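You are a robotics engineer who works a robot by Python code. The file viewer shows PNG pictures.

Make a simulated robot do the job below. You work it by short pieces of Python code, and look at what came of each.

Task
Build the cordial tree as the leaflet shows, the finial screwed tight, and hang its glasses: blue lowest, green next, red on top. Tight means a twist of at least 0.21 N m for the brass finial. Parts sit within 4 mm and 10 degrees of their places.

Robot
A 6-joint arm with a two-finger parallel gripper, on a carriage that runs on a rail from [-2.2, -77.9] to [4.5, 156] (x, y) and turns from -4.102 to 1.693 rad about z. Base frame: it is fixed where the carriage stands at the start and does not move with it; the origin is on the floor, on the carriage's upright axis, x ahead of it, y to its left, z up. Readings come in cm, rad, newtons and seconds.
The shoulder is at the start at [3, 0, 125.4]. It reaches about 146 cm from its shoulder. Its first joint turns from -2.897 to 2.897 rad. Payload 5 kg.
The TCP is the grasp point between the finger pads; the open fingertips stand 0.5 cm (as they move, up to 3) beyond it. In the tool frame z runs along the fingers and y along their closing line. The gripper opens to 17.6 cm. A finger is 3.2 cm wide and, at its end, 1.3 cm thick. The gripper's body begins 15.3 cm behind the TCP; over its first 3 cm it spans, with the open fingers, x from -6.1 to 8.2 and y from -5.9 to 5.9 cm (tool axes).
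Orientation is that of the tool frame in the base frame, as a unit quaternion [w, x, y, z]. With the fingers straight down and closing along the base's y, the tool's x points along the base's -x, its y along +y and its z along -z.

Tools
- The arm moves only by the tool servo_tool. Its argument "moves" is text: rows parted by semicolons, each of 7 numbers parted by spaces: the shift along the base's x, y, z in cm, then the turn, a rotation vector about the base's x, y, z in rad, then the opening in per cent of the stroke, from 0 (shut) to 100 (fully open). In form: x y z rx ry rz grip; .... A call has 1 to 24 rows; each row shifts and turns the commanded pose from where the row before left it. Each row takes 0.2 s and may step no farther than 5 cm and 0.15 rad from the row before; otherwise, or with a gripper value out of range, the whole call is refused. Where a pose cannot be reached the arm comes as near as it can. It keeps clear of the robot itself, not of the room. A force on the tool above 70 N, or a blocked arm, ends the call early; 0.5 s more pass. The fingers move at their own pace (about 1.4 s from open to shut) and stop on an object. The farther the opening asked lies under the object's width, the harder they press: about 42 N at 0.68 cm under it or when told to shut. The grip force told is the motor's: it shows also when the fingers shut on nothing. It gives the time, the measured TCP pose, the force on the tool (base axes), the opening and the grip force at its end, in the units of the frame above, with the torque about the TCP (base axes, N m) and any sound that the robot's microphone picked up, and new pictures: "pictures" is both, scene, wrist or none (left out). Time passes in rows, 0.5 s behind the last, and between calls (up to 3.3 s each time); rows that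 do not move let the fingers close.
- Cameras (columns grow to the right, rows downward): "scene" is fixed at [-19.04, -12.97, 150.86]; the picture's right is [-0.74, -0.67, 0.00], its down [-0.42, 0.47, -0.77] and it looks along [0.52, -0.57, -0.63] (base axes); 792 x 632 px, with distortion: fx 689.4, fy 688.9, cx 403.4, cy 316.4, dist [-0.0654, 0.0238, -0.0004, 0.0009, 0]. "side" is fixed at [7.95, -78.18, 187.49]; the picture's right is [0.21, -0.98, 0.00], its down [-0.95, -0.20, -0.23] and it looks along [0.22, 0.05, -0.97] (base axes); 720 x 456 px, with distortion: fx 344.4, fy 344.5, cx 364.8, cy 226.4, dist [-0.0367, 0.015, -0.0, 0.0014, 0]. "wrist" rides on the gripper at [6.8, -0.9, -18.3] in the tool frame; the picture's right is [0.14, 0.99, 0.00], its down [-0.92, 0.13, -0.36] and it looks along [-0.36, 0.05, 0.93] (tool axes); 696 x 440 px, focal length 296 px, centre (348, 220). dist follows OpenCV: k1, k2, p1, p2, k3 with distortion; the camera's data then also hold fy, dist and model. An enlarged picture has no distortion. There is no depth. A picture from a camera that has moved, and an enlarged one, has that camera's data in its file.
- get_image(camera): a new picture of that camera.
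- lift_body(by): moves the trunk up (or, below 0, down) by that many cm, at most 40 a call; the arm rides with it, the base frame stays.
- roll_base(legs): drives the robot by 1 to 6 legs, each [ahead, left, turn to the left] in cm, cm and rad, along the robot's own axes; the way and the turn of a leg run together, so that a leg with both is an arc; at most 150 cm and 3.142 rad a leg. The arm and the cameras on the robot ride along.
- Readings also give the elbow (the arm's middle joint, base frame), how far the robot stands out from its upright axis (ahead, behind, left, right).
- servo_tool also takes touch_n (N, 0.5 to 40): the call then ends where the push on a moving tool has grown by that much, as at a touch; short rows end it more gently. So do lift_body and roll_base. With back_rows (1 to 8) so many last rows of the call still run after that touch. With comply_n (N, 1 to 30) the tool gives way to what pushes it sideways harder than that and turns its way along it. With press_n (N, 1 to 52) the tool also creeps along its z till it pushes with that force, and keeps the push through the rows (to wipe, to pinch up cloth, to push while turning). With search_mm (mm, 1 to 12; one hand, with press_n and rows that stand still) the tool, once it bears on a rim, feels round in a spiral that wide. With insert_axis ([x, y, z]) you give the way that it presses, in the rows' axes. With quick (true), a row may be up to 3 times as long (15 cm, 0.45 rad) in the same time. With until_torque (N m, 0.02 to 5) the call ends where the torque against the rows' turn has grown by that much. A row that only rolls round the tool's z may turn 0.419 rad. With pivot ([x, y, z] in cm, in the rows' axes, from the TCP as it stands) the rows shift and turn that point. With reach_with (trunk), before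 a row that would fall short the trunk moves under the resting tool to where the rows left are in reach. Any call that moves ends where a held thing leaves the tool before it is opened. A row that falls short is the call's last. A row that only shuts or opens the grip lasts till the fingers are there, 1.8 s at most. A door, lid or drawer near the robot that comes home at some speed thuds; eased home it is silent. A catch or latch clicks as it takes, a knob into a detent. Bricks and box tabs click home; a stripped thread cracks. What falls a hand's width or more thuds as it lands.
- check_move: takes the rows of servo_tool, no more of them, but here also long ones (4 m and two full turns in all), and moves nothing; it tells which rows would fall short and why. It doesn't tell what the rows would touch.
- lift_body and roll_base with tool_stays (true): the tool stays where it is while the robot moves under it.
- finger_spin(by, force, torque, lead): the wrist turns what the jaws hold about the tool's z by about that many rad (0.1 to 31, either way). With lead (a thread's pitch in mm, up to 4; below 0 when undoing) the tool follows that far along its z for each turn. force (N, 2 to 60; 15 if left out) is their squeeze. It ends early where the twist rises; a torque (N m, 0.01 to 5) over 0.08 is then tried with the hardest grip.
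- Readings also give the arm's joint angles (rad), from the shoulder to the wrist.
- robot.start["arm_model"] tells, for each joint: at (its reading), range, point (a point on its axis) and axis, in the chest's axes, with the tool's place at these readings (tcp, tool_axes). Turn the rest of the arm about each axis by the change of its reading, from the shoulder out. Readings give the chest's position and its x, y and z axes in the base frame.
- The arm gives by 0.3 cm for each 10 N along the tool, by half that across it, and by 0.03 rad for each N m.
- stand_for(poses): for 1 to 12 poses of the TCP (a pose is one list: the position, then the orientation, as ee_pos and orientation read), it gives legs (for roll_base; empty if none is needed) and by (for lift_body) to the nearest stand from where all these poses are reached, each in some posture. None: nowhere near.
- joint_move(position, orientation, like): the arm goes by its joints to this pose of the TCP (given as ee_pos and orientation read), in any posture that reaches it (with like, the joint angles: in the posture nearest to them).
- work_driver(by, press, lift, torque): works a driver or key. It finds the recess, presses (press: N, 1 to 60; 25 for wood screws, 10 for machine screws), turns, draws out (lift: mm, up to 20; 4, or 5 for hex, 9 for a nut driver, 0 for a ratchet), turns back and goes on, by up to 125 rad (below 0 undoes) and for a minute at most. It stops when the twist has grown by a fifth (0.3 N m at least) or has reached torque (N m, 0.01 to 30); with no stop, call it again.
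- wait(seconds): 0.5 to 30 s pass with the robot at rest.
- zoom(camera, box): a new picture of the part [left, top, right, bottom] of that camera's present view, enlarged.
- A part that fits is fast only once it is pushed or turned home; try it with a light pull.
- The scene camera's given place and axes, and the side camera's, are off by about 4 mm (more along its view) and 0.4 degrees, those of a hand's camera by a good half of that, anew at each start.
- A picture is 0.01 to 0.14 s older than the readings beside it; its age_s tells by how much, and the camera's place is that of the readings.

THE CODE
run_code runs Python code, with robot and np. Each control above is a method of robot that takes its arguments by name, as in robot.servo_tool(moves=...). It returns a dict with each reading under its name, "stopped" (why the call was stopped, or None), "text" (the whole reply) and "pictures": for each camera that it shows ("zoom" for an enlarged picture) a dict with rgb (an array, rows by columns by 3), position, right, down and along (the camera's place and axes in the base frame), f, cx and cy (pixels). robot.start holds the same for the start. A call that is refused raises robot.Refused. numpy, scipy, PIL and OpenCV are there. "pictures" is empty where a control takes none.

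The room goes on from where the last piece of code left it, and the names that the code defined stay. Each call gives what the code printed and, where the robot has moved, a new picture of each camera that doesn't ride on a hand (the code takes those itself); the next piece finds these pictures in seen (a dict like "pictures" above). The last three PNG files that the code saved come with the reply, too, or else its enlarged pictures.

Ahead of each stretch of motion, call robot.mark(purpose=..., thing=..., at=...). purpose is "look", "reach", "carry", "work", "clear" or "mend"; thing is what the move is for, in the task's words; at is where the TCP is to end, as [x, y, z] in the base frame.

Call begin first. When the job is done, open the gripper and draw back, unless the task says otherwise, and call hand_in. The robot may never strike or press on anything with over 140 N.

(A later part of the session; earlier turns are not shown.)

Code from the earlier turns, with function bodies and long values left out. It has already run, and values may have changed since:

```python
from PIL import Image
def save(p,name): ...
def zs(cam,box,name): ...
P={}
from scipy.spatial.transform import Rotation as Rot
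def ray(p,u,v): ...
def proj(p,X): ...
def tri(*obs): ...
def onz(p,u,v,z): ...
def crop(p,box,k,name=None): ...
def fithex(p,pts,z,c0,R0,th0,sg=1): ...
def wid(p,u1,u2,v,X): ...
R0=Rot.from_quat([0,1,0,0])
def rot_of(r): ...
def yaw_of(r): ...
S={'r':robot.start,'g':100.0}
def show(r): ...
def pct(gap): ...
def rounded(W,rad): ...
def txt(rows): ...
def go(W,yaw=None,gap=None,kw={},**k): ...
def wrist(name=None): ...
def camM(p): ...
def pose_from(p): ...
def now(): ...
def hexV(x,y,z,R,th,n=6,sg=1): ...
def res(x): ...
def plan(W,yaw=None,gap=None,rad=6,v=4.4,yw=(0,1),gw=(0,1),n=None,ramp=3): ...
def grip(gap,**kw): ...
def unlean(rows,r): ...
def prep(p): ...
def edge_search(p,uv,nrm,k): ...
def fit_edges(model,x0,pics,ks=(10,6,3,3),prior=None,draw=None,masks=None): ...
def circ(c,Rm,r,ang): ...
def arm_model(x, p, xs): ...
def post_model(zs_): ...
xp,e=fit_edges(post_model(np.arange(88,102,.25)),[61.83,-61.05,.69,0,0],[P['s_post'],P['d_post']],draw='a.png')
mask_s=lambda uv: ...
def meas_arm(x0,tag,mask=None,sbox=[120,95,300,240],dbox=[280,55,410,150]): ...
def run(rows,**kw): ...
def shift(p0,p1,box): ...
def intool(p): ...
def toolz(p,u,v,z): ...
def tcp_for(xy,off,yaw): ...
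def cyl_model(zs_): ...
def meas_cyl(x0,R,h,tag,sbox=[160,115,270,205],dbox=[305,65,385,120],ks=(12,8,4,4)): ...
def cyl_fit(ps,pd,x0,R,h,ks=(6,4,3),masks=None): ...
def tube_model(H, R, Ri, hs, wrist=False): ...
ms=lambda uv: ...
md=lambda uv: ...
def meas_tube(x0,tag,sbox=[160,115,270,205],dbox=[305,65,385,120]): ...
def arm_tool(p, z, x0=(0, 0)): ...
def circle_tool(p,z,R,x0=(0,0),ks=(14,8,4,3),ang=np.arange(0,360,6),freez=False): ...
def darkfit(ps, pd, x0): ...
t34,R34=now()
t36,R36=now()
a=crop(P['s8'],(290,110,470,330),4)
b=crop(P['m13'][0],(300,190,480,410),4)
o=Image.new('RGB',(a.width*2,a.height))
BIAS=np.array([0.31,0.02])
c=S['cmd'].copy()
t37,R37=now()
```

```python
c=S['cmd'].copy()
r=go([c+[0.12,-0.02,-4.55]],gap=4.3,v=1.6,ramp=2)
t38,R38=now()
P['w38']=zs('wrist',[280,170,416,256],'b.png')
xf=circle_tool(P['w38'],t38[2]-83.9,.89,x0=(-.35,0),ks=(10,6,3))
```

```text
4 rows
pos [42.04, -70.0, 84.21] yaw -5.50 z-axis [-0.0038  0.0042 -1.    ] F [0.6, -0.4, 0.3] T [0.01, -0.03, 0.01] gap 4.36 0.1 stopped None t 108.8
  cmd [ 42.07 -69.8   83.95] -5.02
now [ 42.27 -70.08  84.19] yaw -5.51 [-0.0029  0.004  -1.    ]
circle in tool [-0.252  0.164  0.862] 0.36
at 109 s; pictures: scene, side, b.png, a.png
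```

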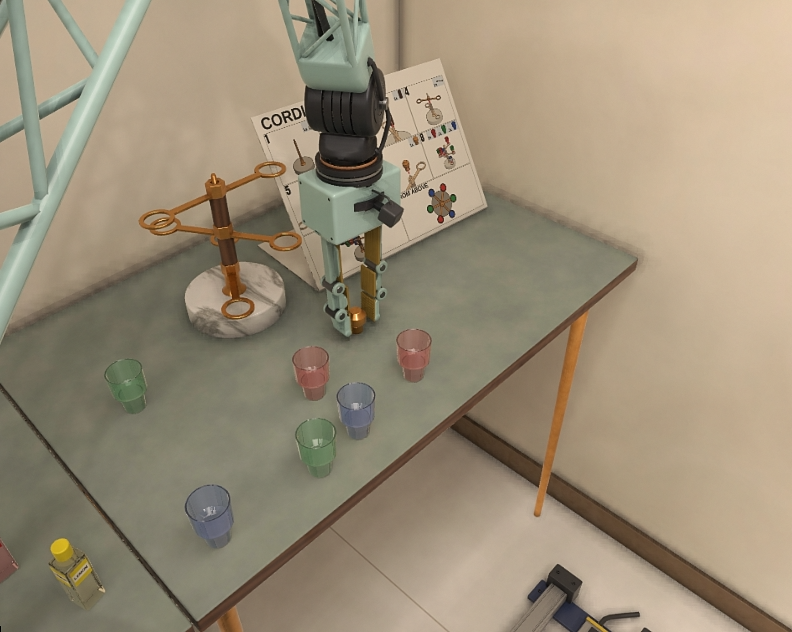

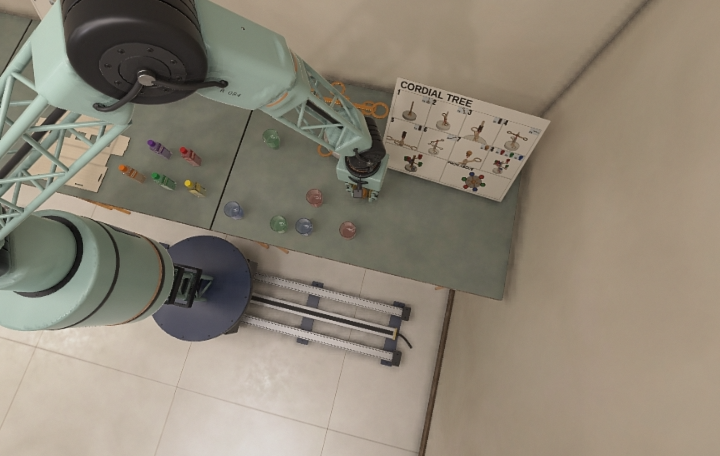

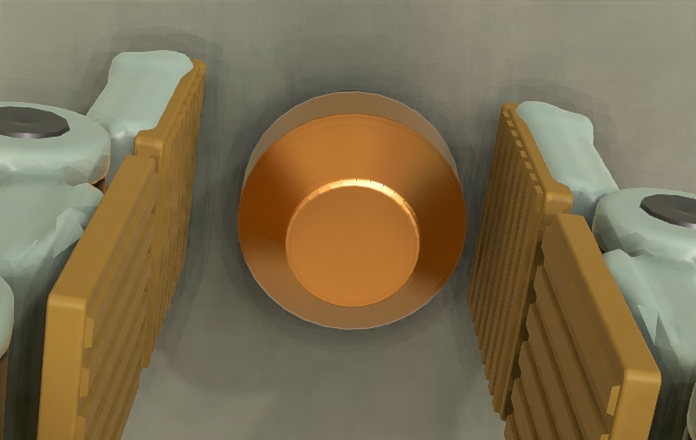

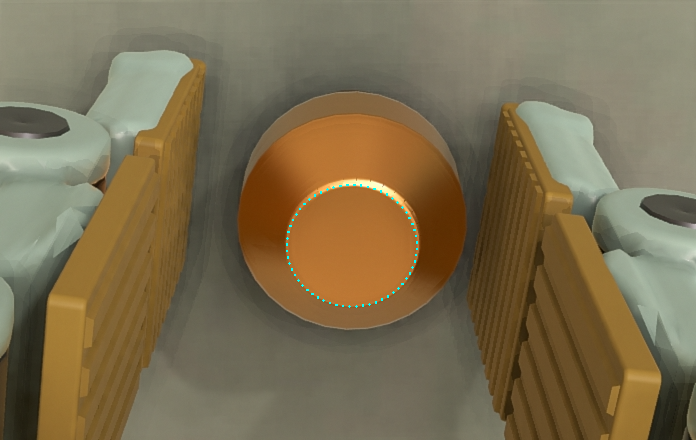

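```python
xf=circle_tool(P['w38'],t38[2]-83.17,1.59,x0=(-.22,0.16),ks=(6,4,3))
d=(Rot.from_euler('z',np.radians(S['yaw']))*R0).apply([*(xf[:2]+BIAS),0]);print(d)
r=run([[d[0]*.8,d[1]*.8,-0.05,0,0,0,pct(3.9)],[0,0,0,0,0,0,pct(3.9)]]+[[0,0,0,0,0,0,0]]*3)
t39,R39=now()
P['w39']=zs('wrist',[280,170,416,256],'b.png')
xf=circle_tool(P['w39'],t39[2]-83.17,1.59,x0=(-.3,0),ks=(10,6,3))
P['s39']=zs('scene',[315,280,395,345],'b.png')
```

```text
circle in tool [-0.204  0.155  1.567] 0.24
[-0.09065306  0.18319542  0.        ]
pos [42.03, -69.84, 84.25] yaw -5.62 z-axis [ 0.0039 -0.0022 -1.    ] F [0.3, 0.7, 1.6] T [0.03, -0.01, 0.0] gap 3.13 41.1 stopped None t 110.2
  cmd [ 42.   -69.65  83.9 ] -5.02
   ['mean force: [-0.44, 0.32, 1.61]']
now [ 42.17 -69.75  84.14] yaw -5.57 [ 0.0037  0.002  -1.    ]
circle in tool [-0.256 -0.019  1.565] 0.18
at 110 s; pictures: scene, side, a.png, b.png
```

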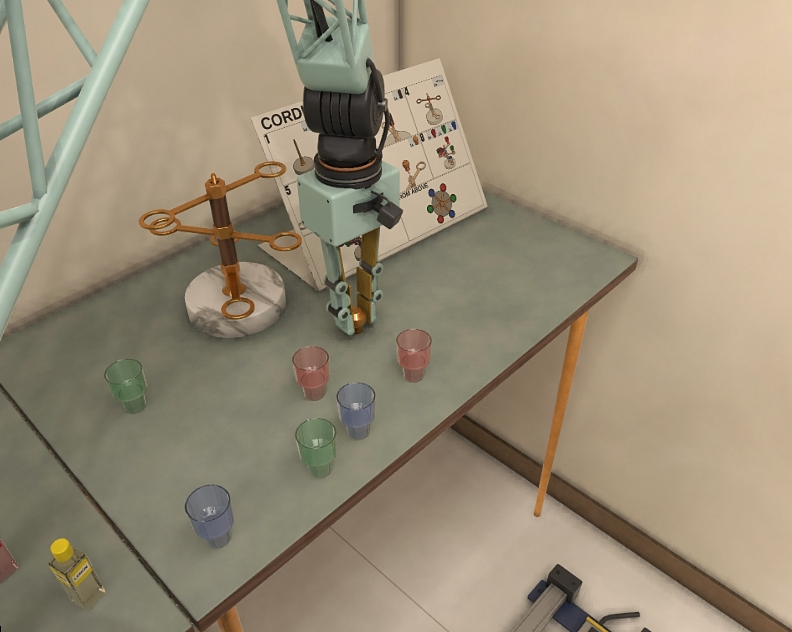

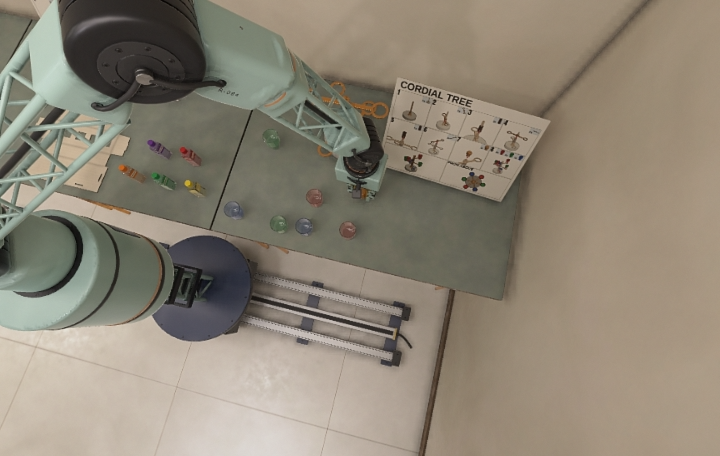

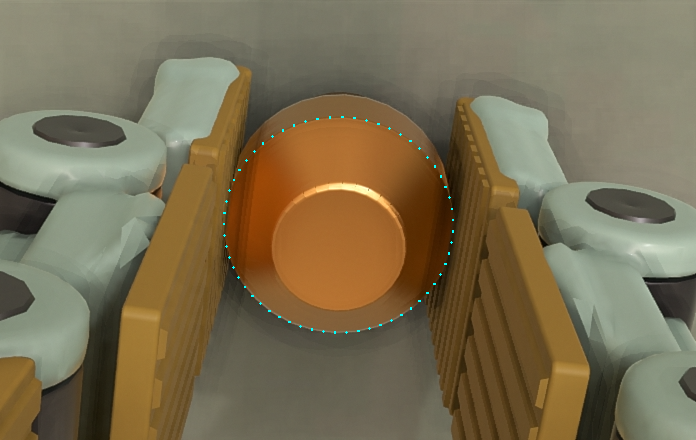

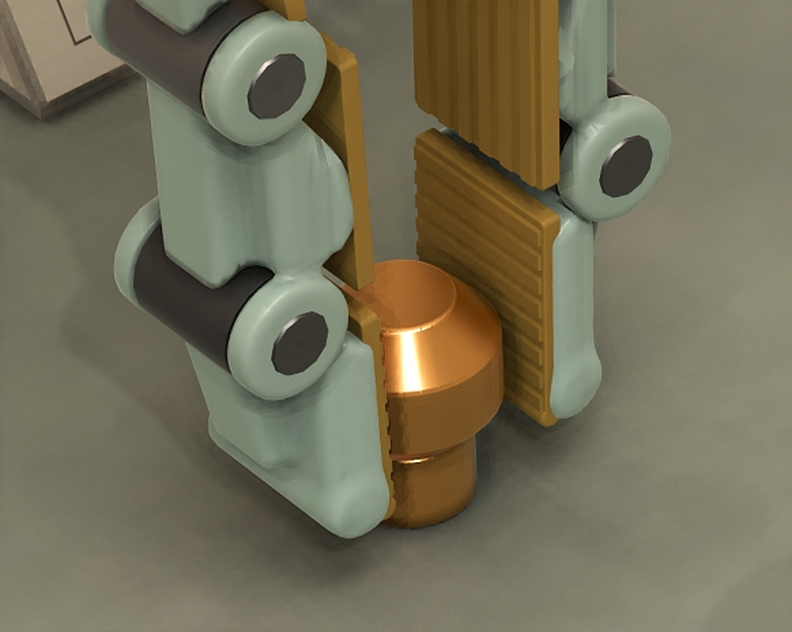

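```python
T=[60.97,-60.78]
robot.mark(purpose='carry',thing='brass finial',at=[T[0],T[1],108.2])
c=S['cmd'].copy()
r=go([[c[0],c[1],102],[T[0]-7,T[1]-3.3,113],[T[0],T[1],113],[T[0],T[1],109.5]],rad=[8,6,2.5],v=3.6,ramp=4)
t40,R40=now()
def fin_model(x,p,xs):
    ax=np.array([np.tan(np.radians(x[3])),np.tan(np.radians(x[4])),1]);ax/=np.linalg.norm(ax)
    v=np.array(p['position'])-xs[:3];e1=v-(v@ax)*ax;e1/=np.linalg.norm(e1);e2=np.cross(ax,e1);Rm=np.stack([e1,e2,ax],1)
    X=[x[:3]+z*ax+sg*x[5]*e2 for sg in (1,-1) for z in np.arange(.1,.9,.08)];T=[ax]*len(X)
    C1,T1,_=circ(x[:3],Rm,x[5],np.radians(np.arange(-70,71,5)))
    C2,T2,_=circ(x[:3]+x[6]*ax,Rm,x[7],np.radians(np.arange(0,360,8)))
    C3,T3,_=circ(x[:3]+x[8]*ax,Rm,x[9],np.radians(np.arange(-50,51,5)))
    return np.vstack([X,C1,C2,C3]),np.vstack([T,T1,T2,T3])
xf0,e=fit_edges(fin_model,[42.8,-70.03,79.65,0,0,1.1,3.97,.92,3.22,1.6],[P['s_fin2'],P['d_arms']],ks=(8,5,3),prior=[9,9,9,.2,.2,.1,.1,.1,.1,.1],draw='b.png');print(xf0.round(3).tolist(),e)
ps=zs('scene',[170,125,260,197],'a.png');pd=zs('side',[305,65,385,120],'c.png');P['m40']=(ps,pd)
```

```text
16 rows
pos [60.86, -60.99, 109.82] yaw -5.50 z-axis [ 1.e-04  2.e-03 -1.e+00] F [0.2, -0.3, -1.5] T [0.05, -0.02, 0.02] gap 3.13 41.4 stopped None t 113.8
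  cmd [ 60.97 -60.78 109.5 ] -5.02
now [ 60.82 -60.95 109.76] yaw -5.62 [ 0.0015  0.0043 -1.    ]
[42.692, -69.982, 79.639, 0.404, -0.497, 1.105, 4.016, 0.904, 3.487, 1.865] 0.4935574367847807
at 114 s; pictures: scene, side, b.png, a.png, c.png
```

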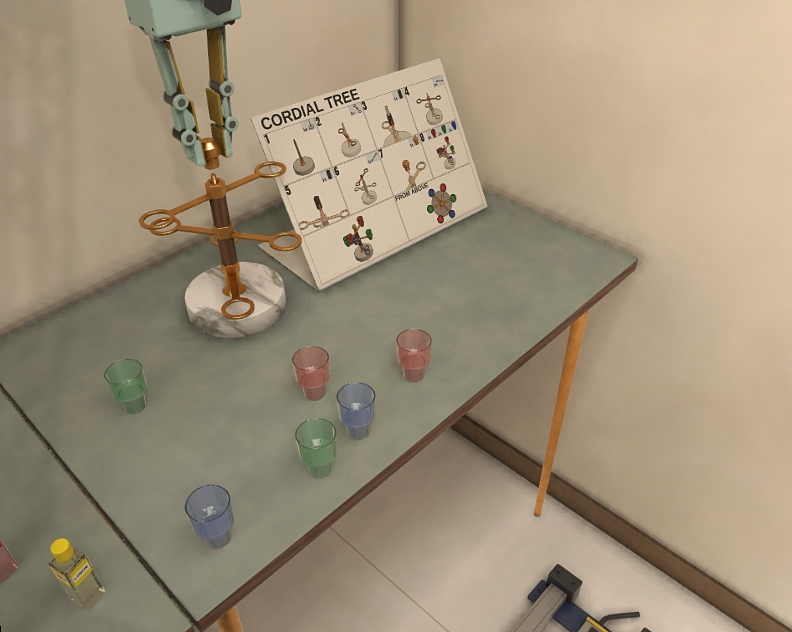

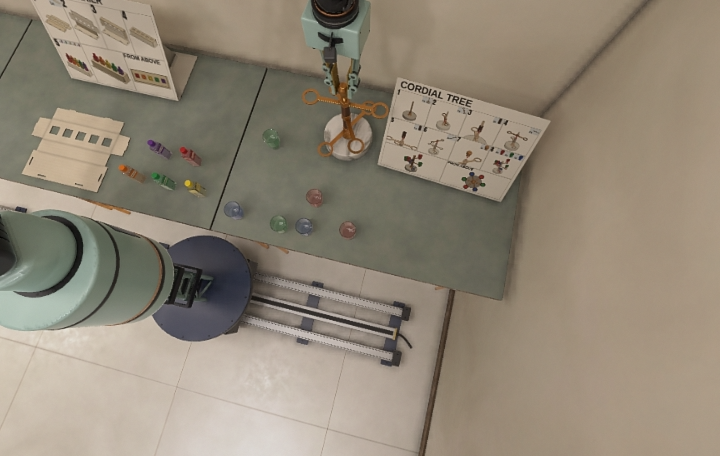

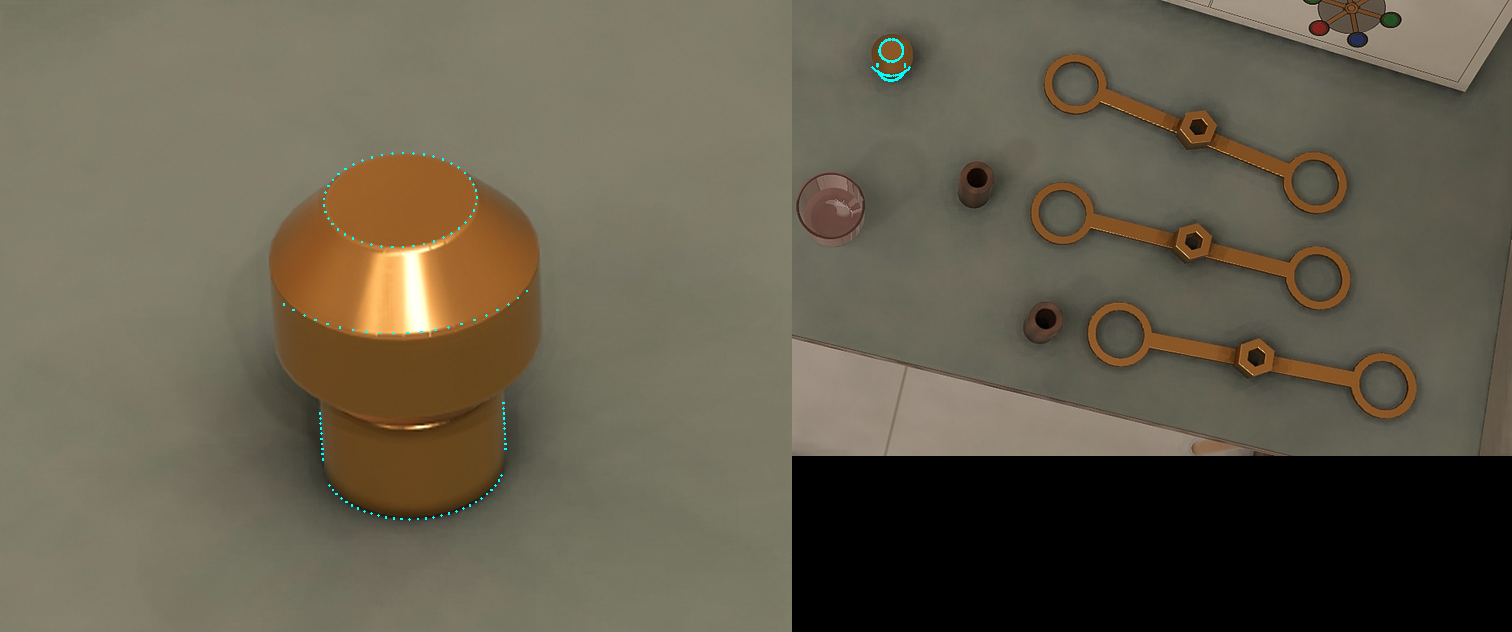

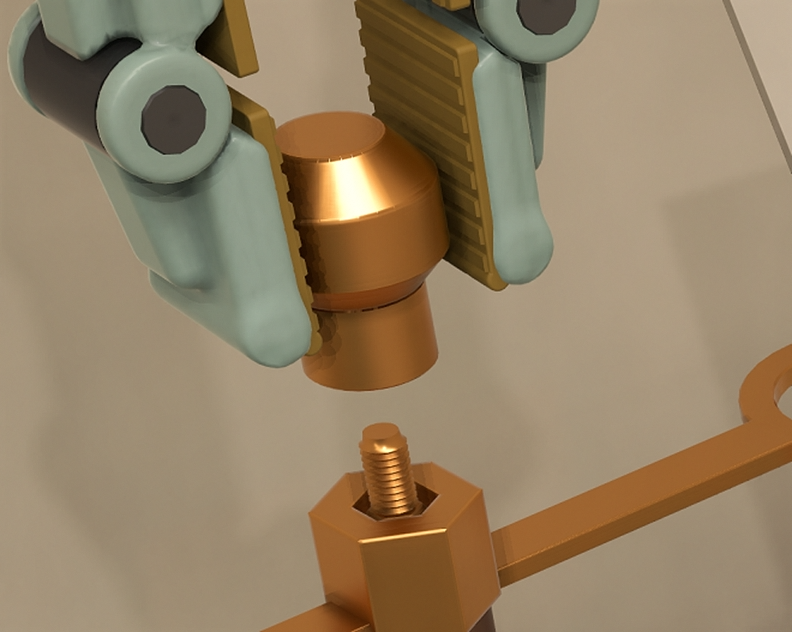

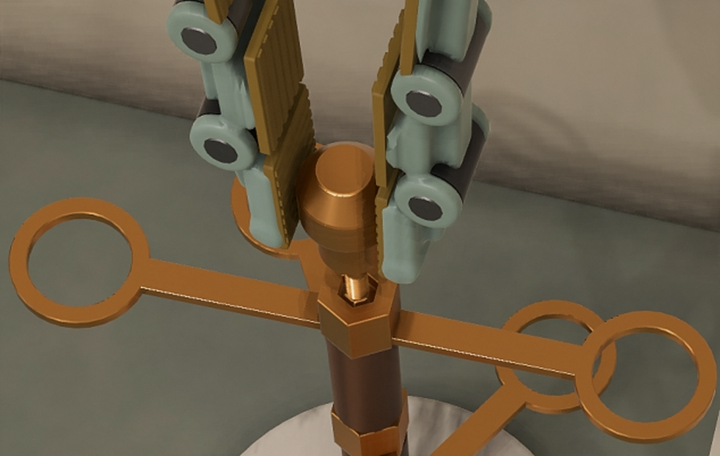

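```python
def fin2(x,p,xs):
    X,T=fin_model(np.r_[x,1.105,4.03,.905,3.27,1.61],p,np.r_[xs,0,0,0,0,0]);return X,T
def meas_fin(x0,tag,ks=(8,5,3,3)):
    ps=zs('scene',[170,125,260,197],'a.png');pd=zs('side',[315,70,375,110],'a.png');P[tag]=(ps,pd)
    cs=proj(ps,x0);cd=proj(pd,x0)
    x,e=fit_edges(fin2,[*x0,-.3,0],[ps,pd],ks=ks,prior=[9,9,9,1,1],draw='a.png',masks=[lambda uv:uv[:,0]>cs[0]-85,lambda uv:uv[:,0]<cd[0]+30])
    print('finial',x.round(3).tolist(),round(e,2),'off',(x[:2]-tip[:2]).round(3));return x
ps,pd=P['m40']
top,e=tri((ps,331,134),(pd,342,170));print(top,e)
def tipm(x,p,xs): return circ(x[:3],np.eye(3),x[3],np.radians(np.arange(0,360,10)))[:2]
tip,e=fit_edges(tipm,[61.8,-61.05,104.03,.31],[P['s_top'],P['d_tip']],ks=(4,3),prior=[1,1,1,.02]);print('tip',tip.round(3),e)
print('tip now px',proj(ps,tip[:3]))
xfin=meas_fin(top-[-.02,0,4.03],'m40')
```

```text
[ 61.54 -61.04 109.46] [0.02, 0.02]
tip [ 61.803 -61.053 104.058   0.299] 0.15003410233848263
tip now px [379.90516794 430.78202662]
finial [61.671, -61.049, 105.407, -0.546, -0.15] 0.59 off [-0.132  0.004]
at 114 s; pictures: a.png
```

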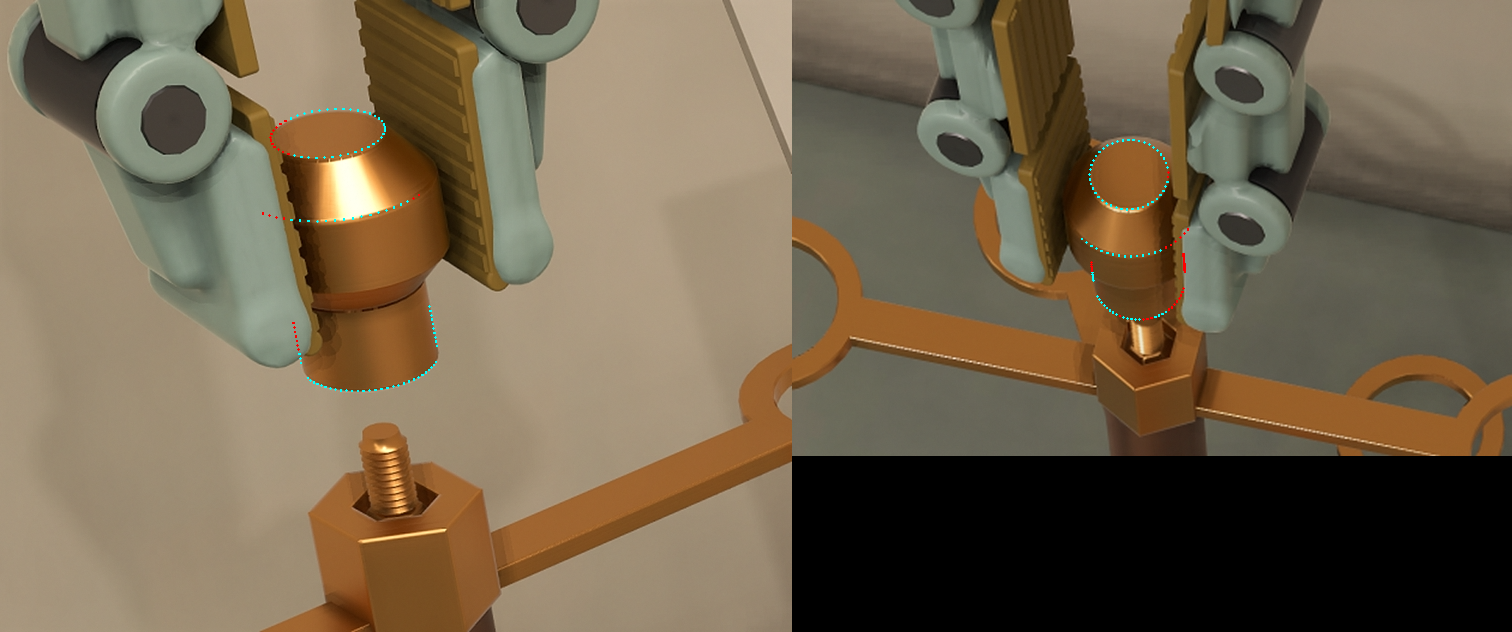

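```python
r=run([[0.05,0,-0.3,0,0,0,0],[0,0,-0.4,0,0,0,0],[0,0,-0.3,0,0,0,0]],touch_n=4)
t41,R41=now()
xfin=meas_fin(np.r_[61.78,-61.05,105.41+t41[2]-t40[2]],'m41',ks=(14,8,5,3,3))
```

```text
pos [60.87, -60.95, 108.76] yaw -5.50 z-axis [ 0.  0. -1.] F [-1.6, 0.1, -1.3] T [0.03, -0.01, -0.02] gap 3.13 41.8 stopped None t 114.7
  cmd [ 61.02 -60.78 108.5 ] -5.02
now [ 60.96 -60.95 108.68] yaw -5.59 [ 0.001  0.002 -1.   ]
finial [61.822, -61.104, 104.356, -0.616, 0.044] 0.58 off [ 0.019 -0.051]
at 115 s; pictures: scene, side, a.png
```

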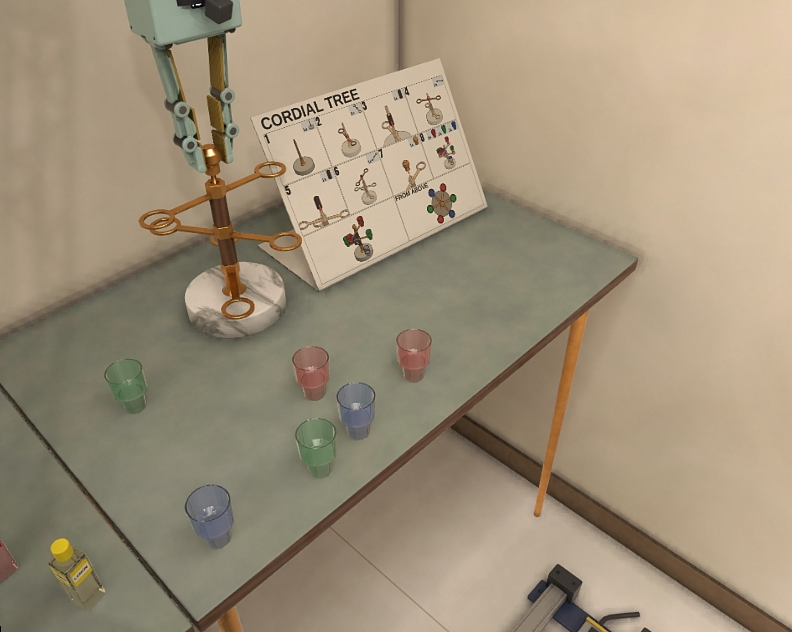

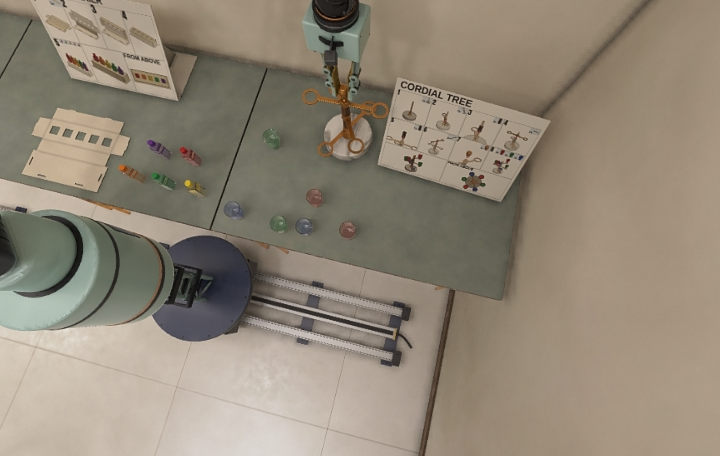

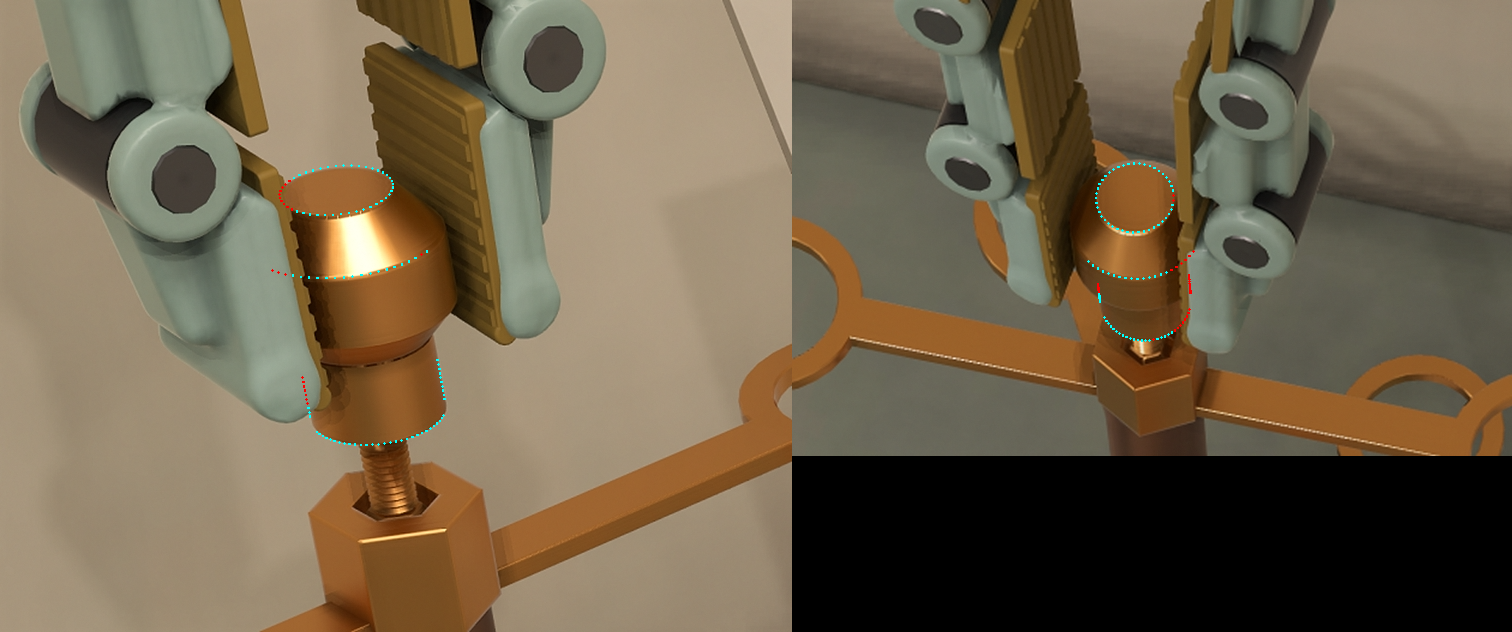

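```python
r=run([[-0.02,0.05,-0.12,0,0,0,0]]+[[0,0,-0.12,0,0,0,0]]*13,touch_n=4)
t42,R42=now()
xfin=meas_fin(np.r_[61.8,-61.05,104.356+t42[2]-t41[2]],'m42',ks=(14,8,5,3,3))
```

```text
pos [60.93, -60.93, 107.74] yaw -5.50 z-axis [-1.e-04 -2.e-03 -1.e+00] F [-0.7, -0.1, -3.9] T [-0.01, -0.05, 0.04] gap 3.13 41.3 stopped stopped in row 11: the force on the tool changed by as much as was asked; the commanded pose now lies on the row's line, as far along as the tool got t 117.4
  cmd [ 61.   -60.73 107.74] -5.02
now [ 61.07 -60.95 107.63] yaw -5.58 [ 2.7e-03 -6.0e-04 -1.0e+00]
finial [61.821, -61.063, 103.262, -0.668, 0.048] 0.58 off [ 0.018 -0.01 ]
at 117 s; pictures: scene, side, a.png
```

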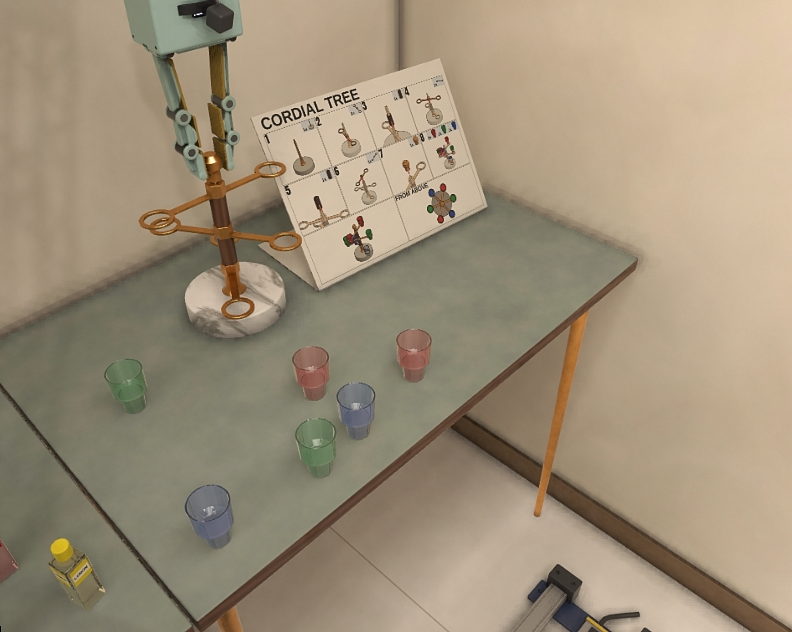

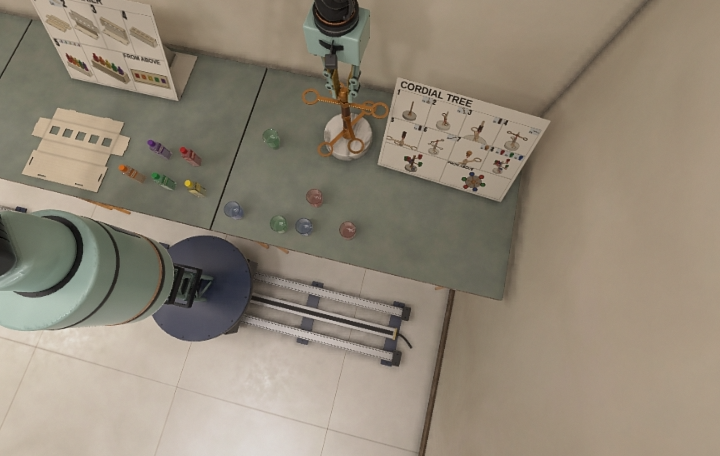

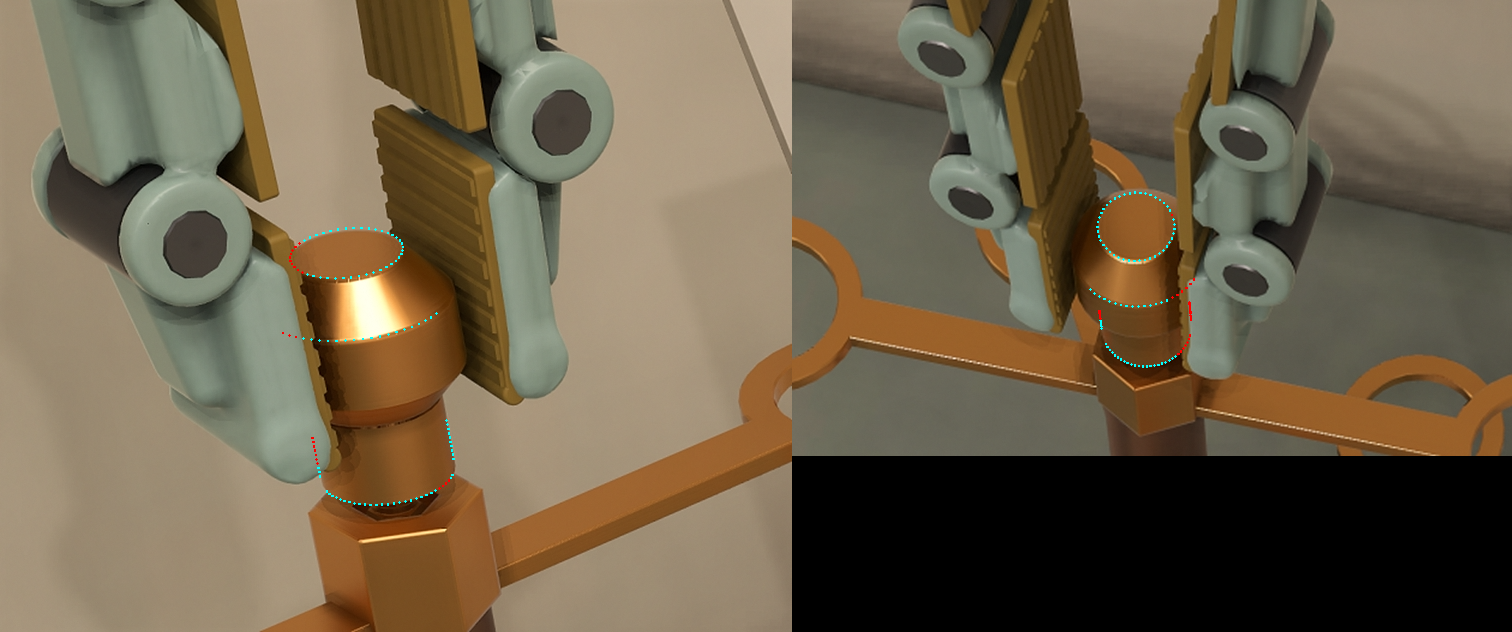

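```python
robot.mark(purpose='work',thing='brass finial',at=[61.0,-60.75,107.2])
r=robot.finger_spin(by=12.6,force=15,torque=0.28,lead=1.25);S['r']=r
print(r['text'])
t43,R43=now()
xfin=meas_fin(np.r_[61.8,-61.05,103.02],'m43',ks=(14,8,5,3,3))
```

```text
clock: 155.4
ee_pos: [60.9, -60.87, 107.35]
orientation: [0.004, 0.998, -0.067, -0.003]
force: [0.8, 0.0, -0.9]
mean force: [-0.25, -0.09, -0.25]
ft_torque: [-0.01, 0.0, 0.01]
finger_gap: 4.72
finger_force: 0.1
joint angles: [0.806, 0.74, 0.0, 1.602, -0.016, 0.799, 2.48]
elbow: [35.64, -33.96, 170.12]
trunk travel left (down, up): [-22.1, 12.9]
robot x, y, heading: [0.28, 0.01, 0.006]
stands out: [70.0, 24.7, 179.3, 101.3]
chest position: [0.02, 0.02, 125.31]
chest axes: [[1.0, 0.0, 0.0], [0.0, 1.0, 0.0], [0.0, 0.0, 1.0]]
fingers rolled: 12.601
strokes: 5
now [ 60.9  -60.75 107.32] yaw 172.33 [-0.0095 -0.0082 -0.9999]
finial [61.822, -61.065, 103.023, -0.866, 0.097] 0.57 off [ 0.019 -0.012]
at 155 s; pictures: scene, side, a.png
```

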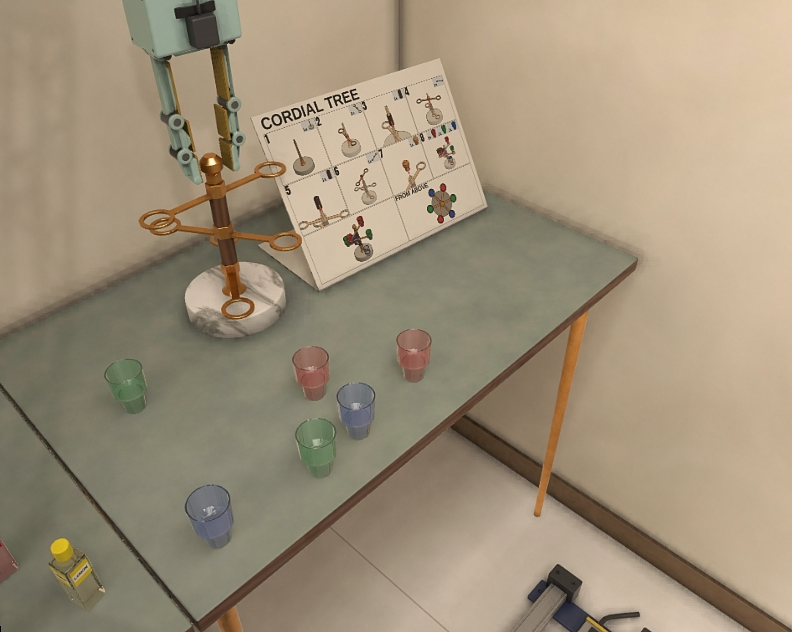

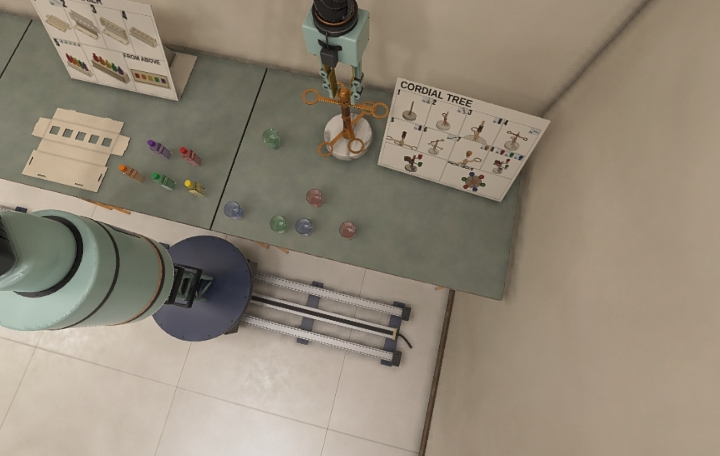

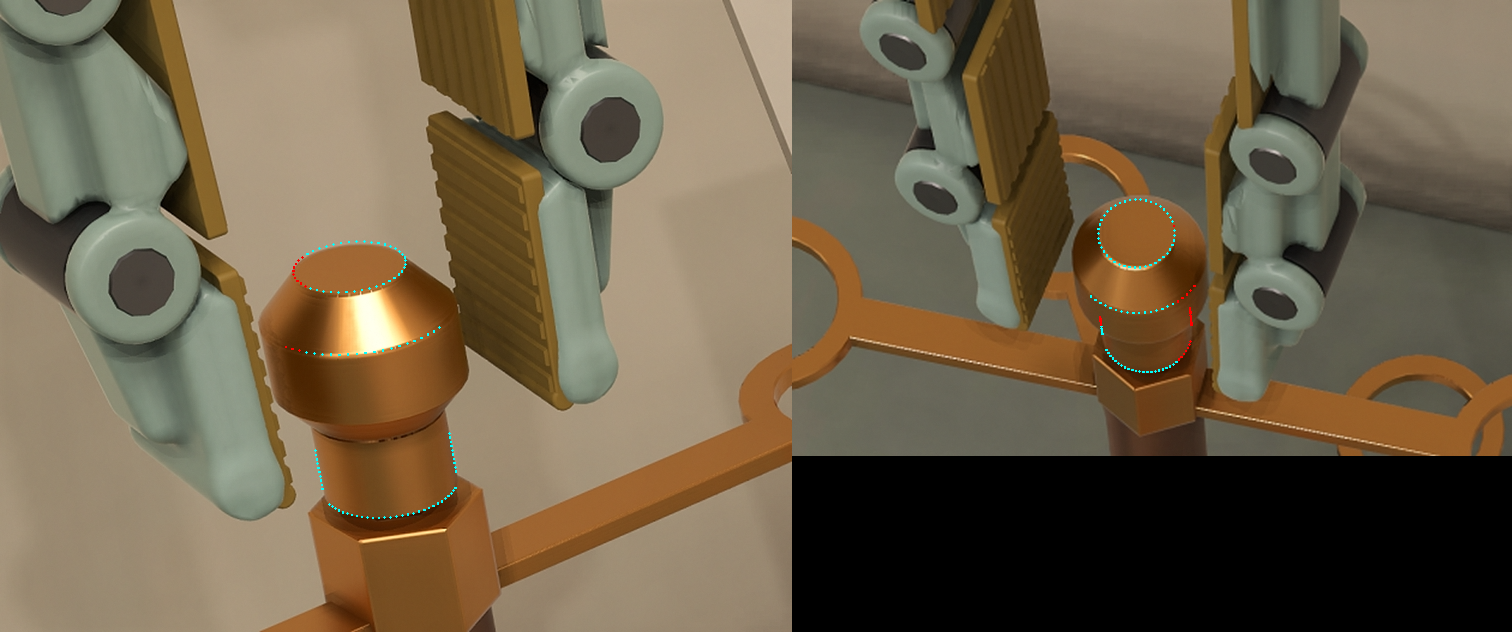

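```python
r=robot.finger_spin(by=22,force=15,torque=0.28,lead=1.25);S['r']=r
print(r['text'])
t44,R44=now()
xfin=meas_fin(np.r_[61.8,-61.05,102.75],'m44',ks=(14,8,5,3,3))
pb=zs('scene',[140,160,340,345],'c.png');print('base shift px',shift(P['s_post'],pb,(205,520,330,612)),shift(P['s_post'],pb,(440,440,560,600)))
```

```text
clock: 217.4
ee_pos: [60.94, -60.97, 107.24]
orientation: [-0.005, 0.265, 0.964, -0.005]
force: [0.1, 0.1, 0.2]
mean force: [-0.06, -0.02, 0.04]
ft_torque: [-0.01, 0.0, 0.0]
finger_gap: 4.72
finger_force: 0.0
joint angles: [0.805, 0.744, 0.0, 1.6, -0.017, 0.798, -0.255]
elbow: [36.1, -34.32, 170.12]
trunk travel left (down, up): [-22.1, 12.9]
robot x, y, heading: [0.28, 0.01, 0.006]
stands out: [68.5, 24.7, 179.3, 101.3]
chest position: [0.02, 0.02, 125.31]
chest axes: [[1.0, 0.0, 0.0], [0.0, 1.0, 0.0], [0.0, 0.0, 1.0]]
fingers rolled: 12.828
strokes: 7
stopped: the twist at the wrist rose to the torque asked for
now [ 61.01 -60.87 107.13] yaw -30.76 [-0.0067 -0.0094 -0.9999]
finial [61.641, -60.959, 102.686, 2.419, -1.264] 1.16 off [-0.162  0.094]
base shift px (array([0.05, 0.05]), 0.996) (array([3.23, 0.52]), 0.955)
at 217 s; pictures: scene, side, a.png, c.png
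```

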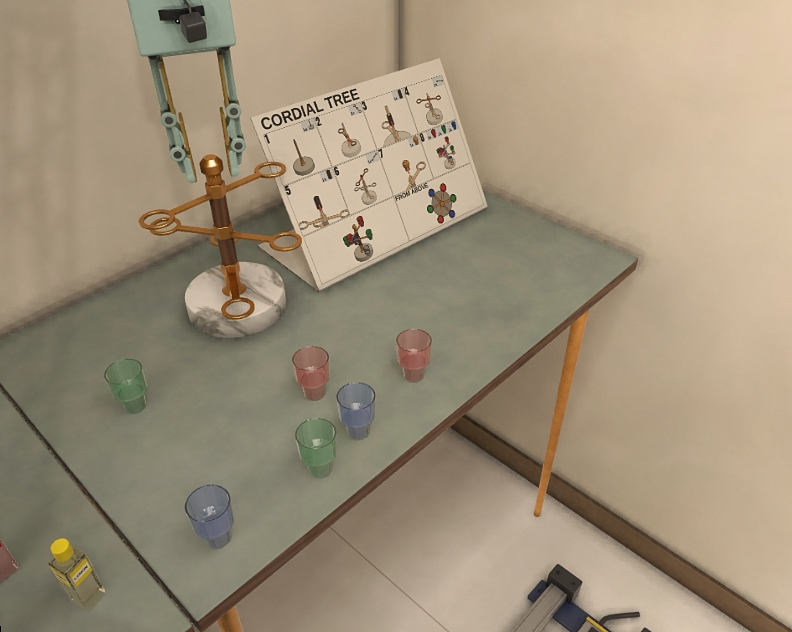

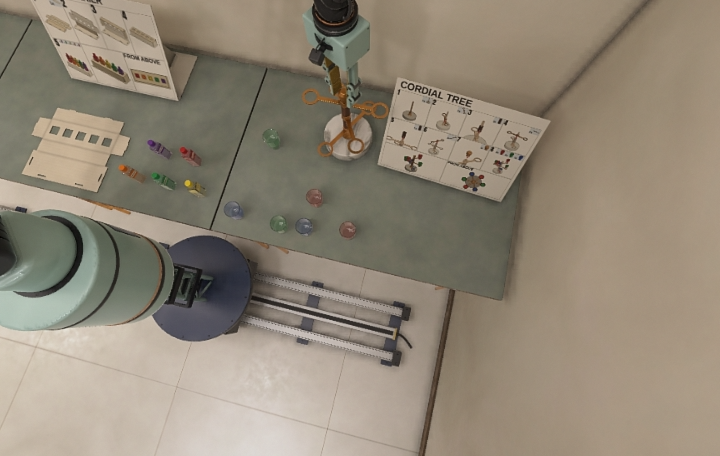

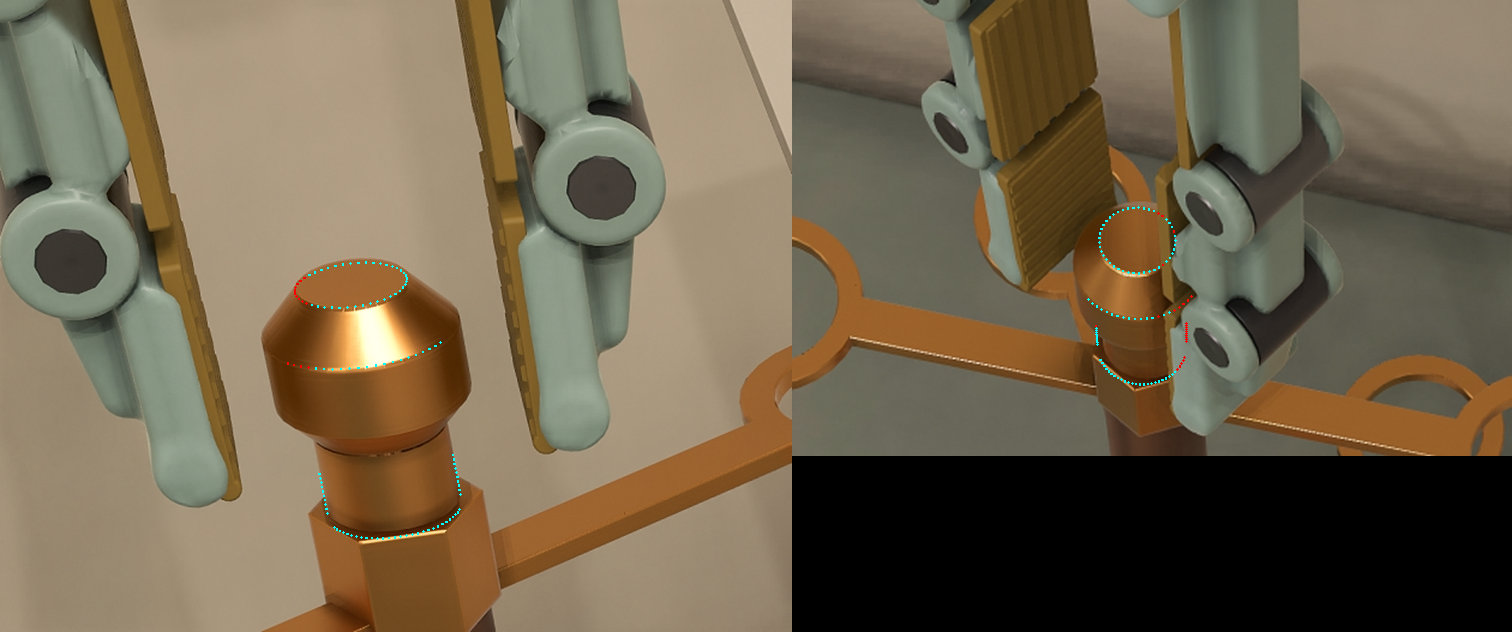

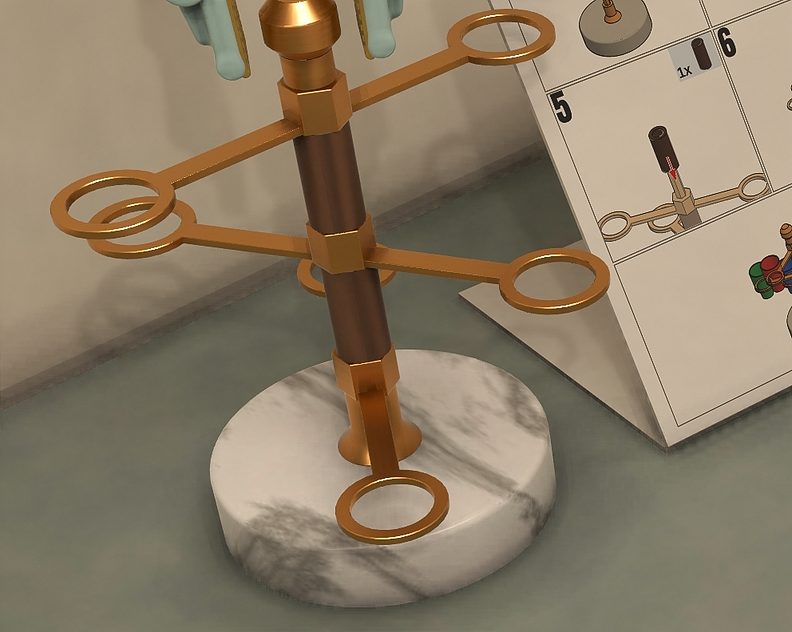

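```python
print('finial drop px',shift(P['m43'][0],P['m44'][0],(290,250,450,400)))
def f2r(xy):
    xy=np.array(xy[:2],float);d=xy-[61.85,-61.05]
    return xy+np.array([-0.91,0.29])+np.array([-0.006*d[0],-0.003*d[1]])
G={k:f2r(v) for k,v in dict(b1=(27.56,-55.25),b2=(28.21,-32.23),g1=(26.76,-47.45),g2=(54.53,-37.13),r1=(37.35,-56.08),r2=(29.19,-68.42)).items()};print(G)
S['cmd']=np.array([60.96,-60.85,107.18]);S['yaw']=-30.6;S['g']=pct(4.72)
c=S['cmd'].copy();g=G['b1']
robot.mark(purpose='reach',thing='first blue glass',at=[g[0],g[1],87.3])
rows=plan([c+[-4.3,2.6,4.5],[g[0],g[1],104],[g[0],g[1],91.8]],yaw=-47,gap=6.8,rad=[4,9],yw=(.2,.85),gw=(0,.12),v=4.0)
rows=np.array(rows);lean=(Rot.from_euler('z',np.radians(yaw_of(S['r'])))*R0*rot_of(S['r']).inv()).as_rotvec();print(lean)
rows[1:4,3:5]+=lean[:2]/3
r=run(rows.tolist())
t45,R45=now()
P['w45']=zs('wrist',[240,130,456,266],'b.png')
xg=circle_tool(P['w45'],t45[2]-86.65,2.48,x0=(-.3,0),ks=(20,10,5,3))
```

```text
finial drop px (array([-0.19, 14.99]), 0.974)
{'b1': array([ 26.85574, -54.9774 ]), 'b2': array([ 27.50184, -32.02646]), 'g1': array([ 26.06054, -47.2008 ]), 'g2': array([ 53.66392, -36.91176]), 'r1': array([ 36.587  , -55.80491]), 'r2': array([ 28.47596, -68.10789])}
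[ 9.39532166e-03 -6.66169128e-03  5.27333660e-06]
pos [26.88, -54.77, 91.86] yaw -47.13 z-axis [-0.0037  0.0016 -1.    ] F [-0.2, 0.8, 0.1] T [-0.08, -0.03, -0.04] gap 6.79 0.0 stopped None t 220.9
  cmd [ 26.86 -54.98  91.8 ] -46.99
now [ 26.89 -55.02  91.82] yaw -47.16 [-0.0047  0.001  -1.    ]
circle in tool [-0.318  0.004  2.363] 0.67
at 221 s; pictures: scene, side, b.png, a.png
```

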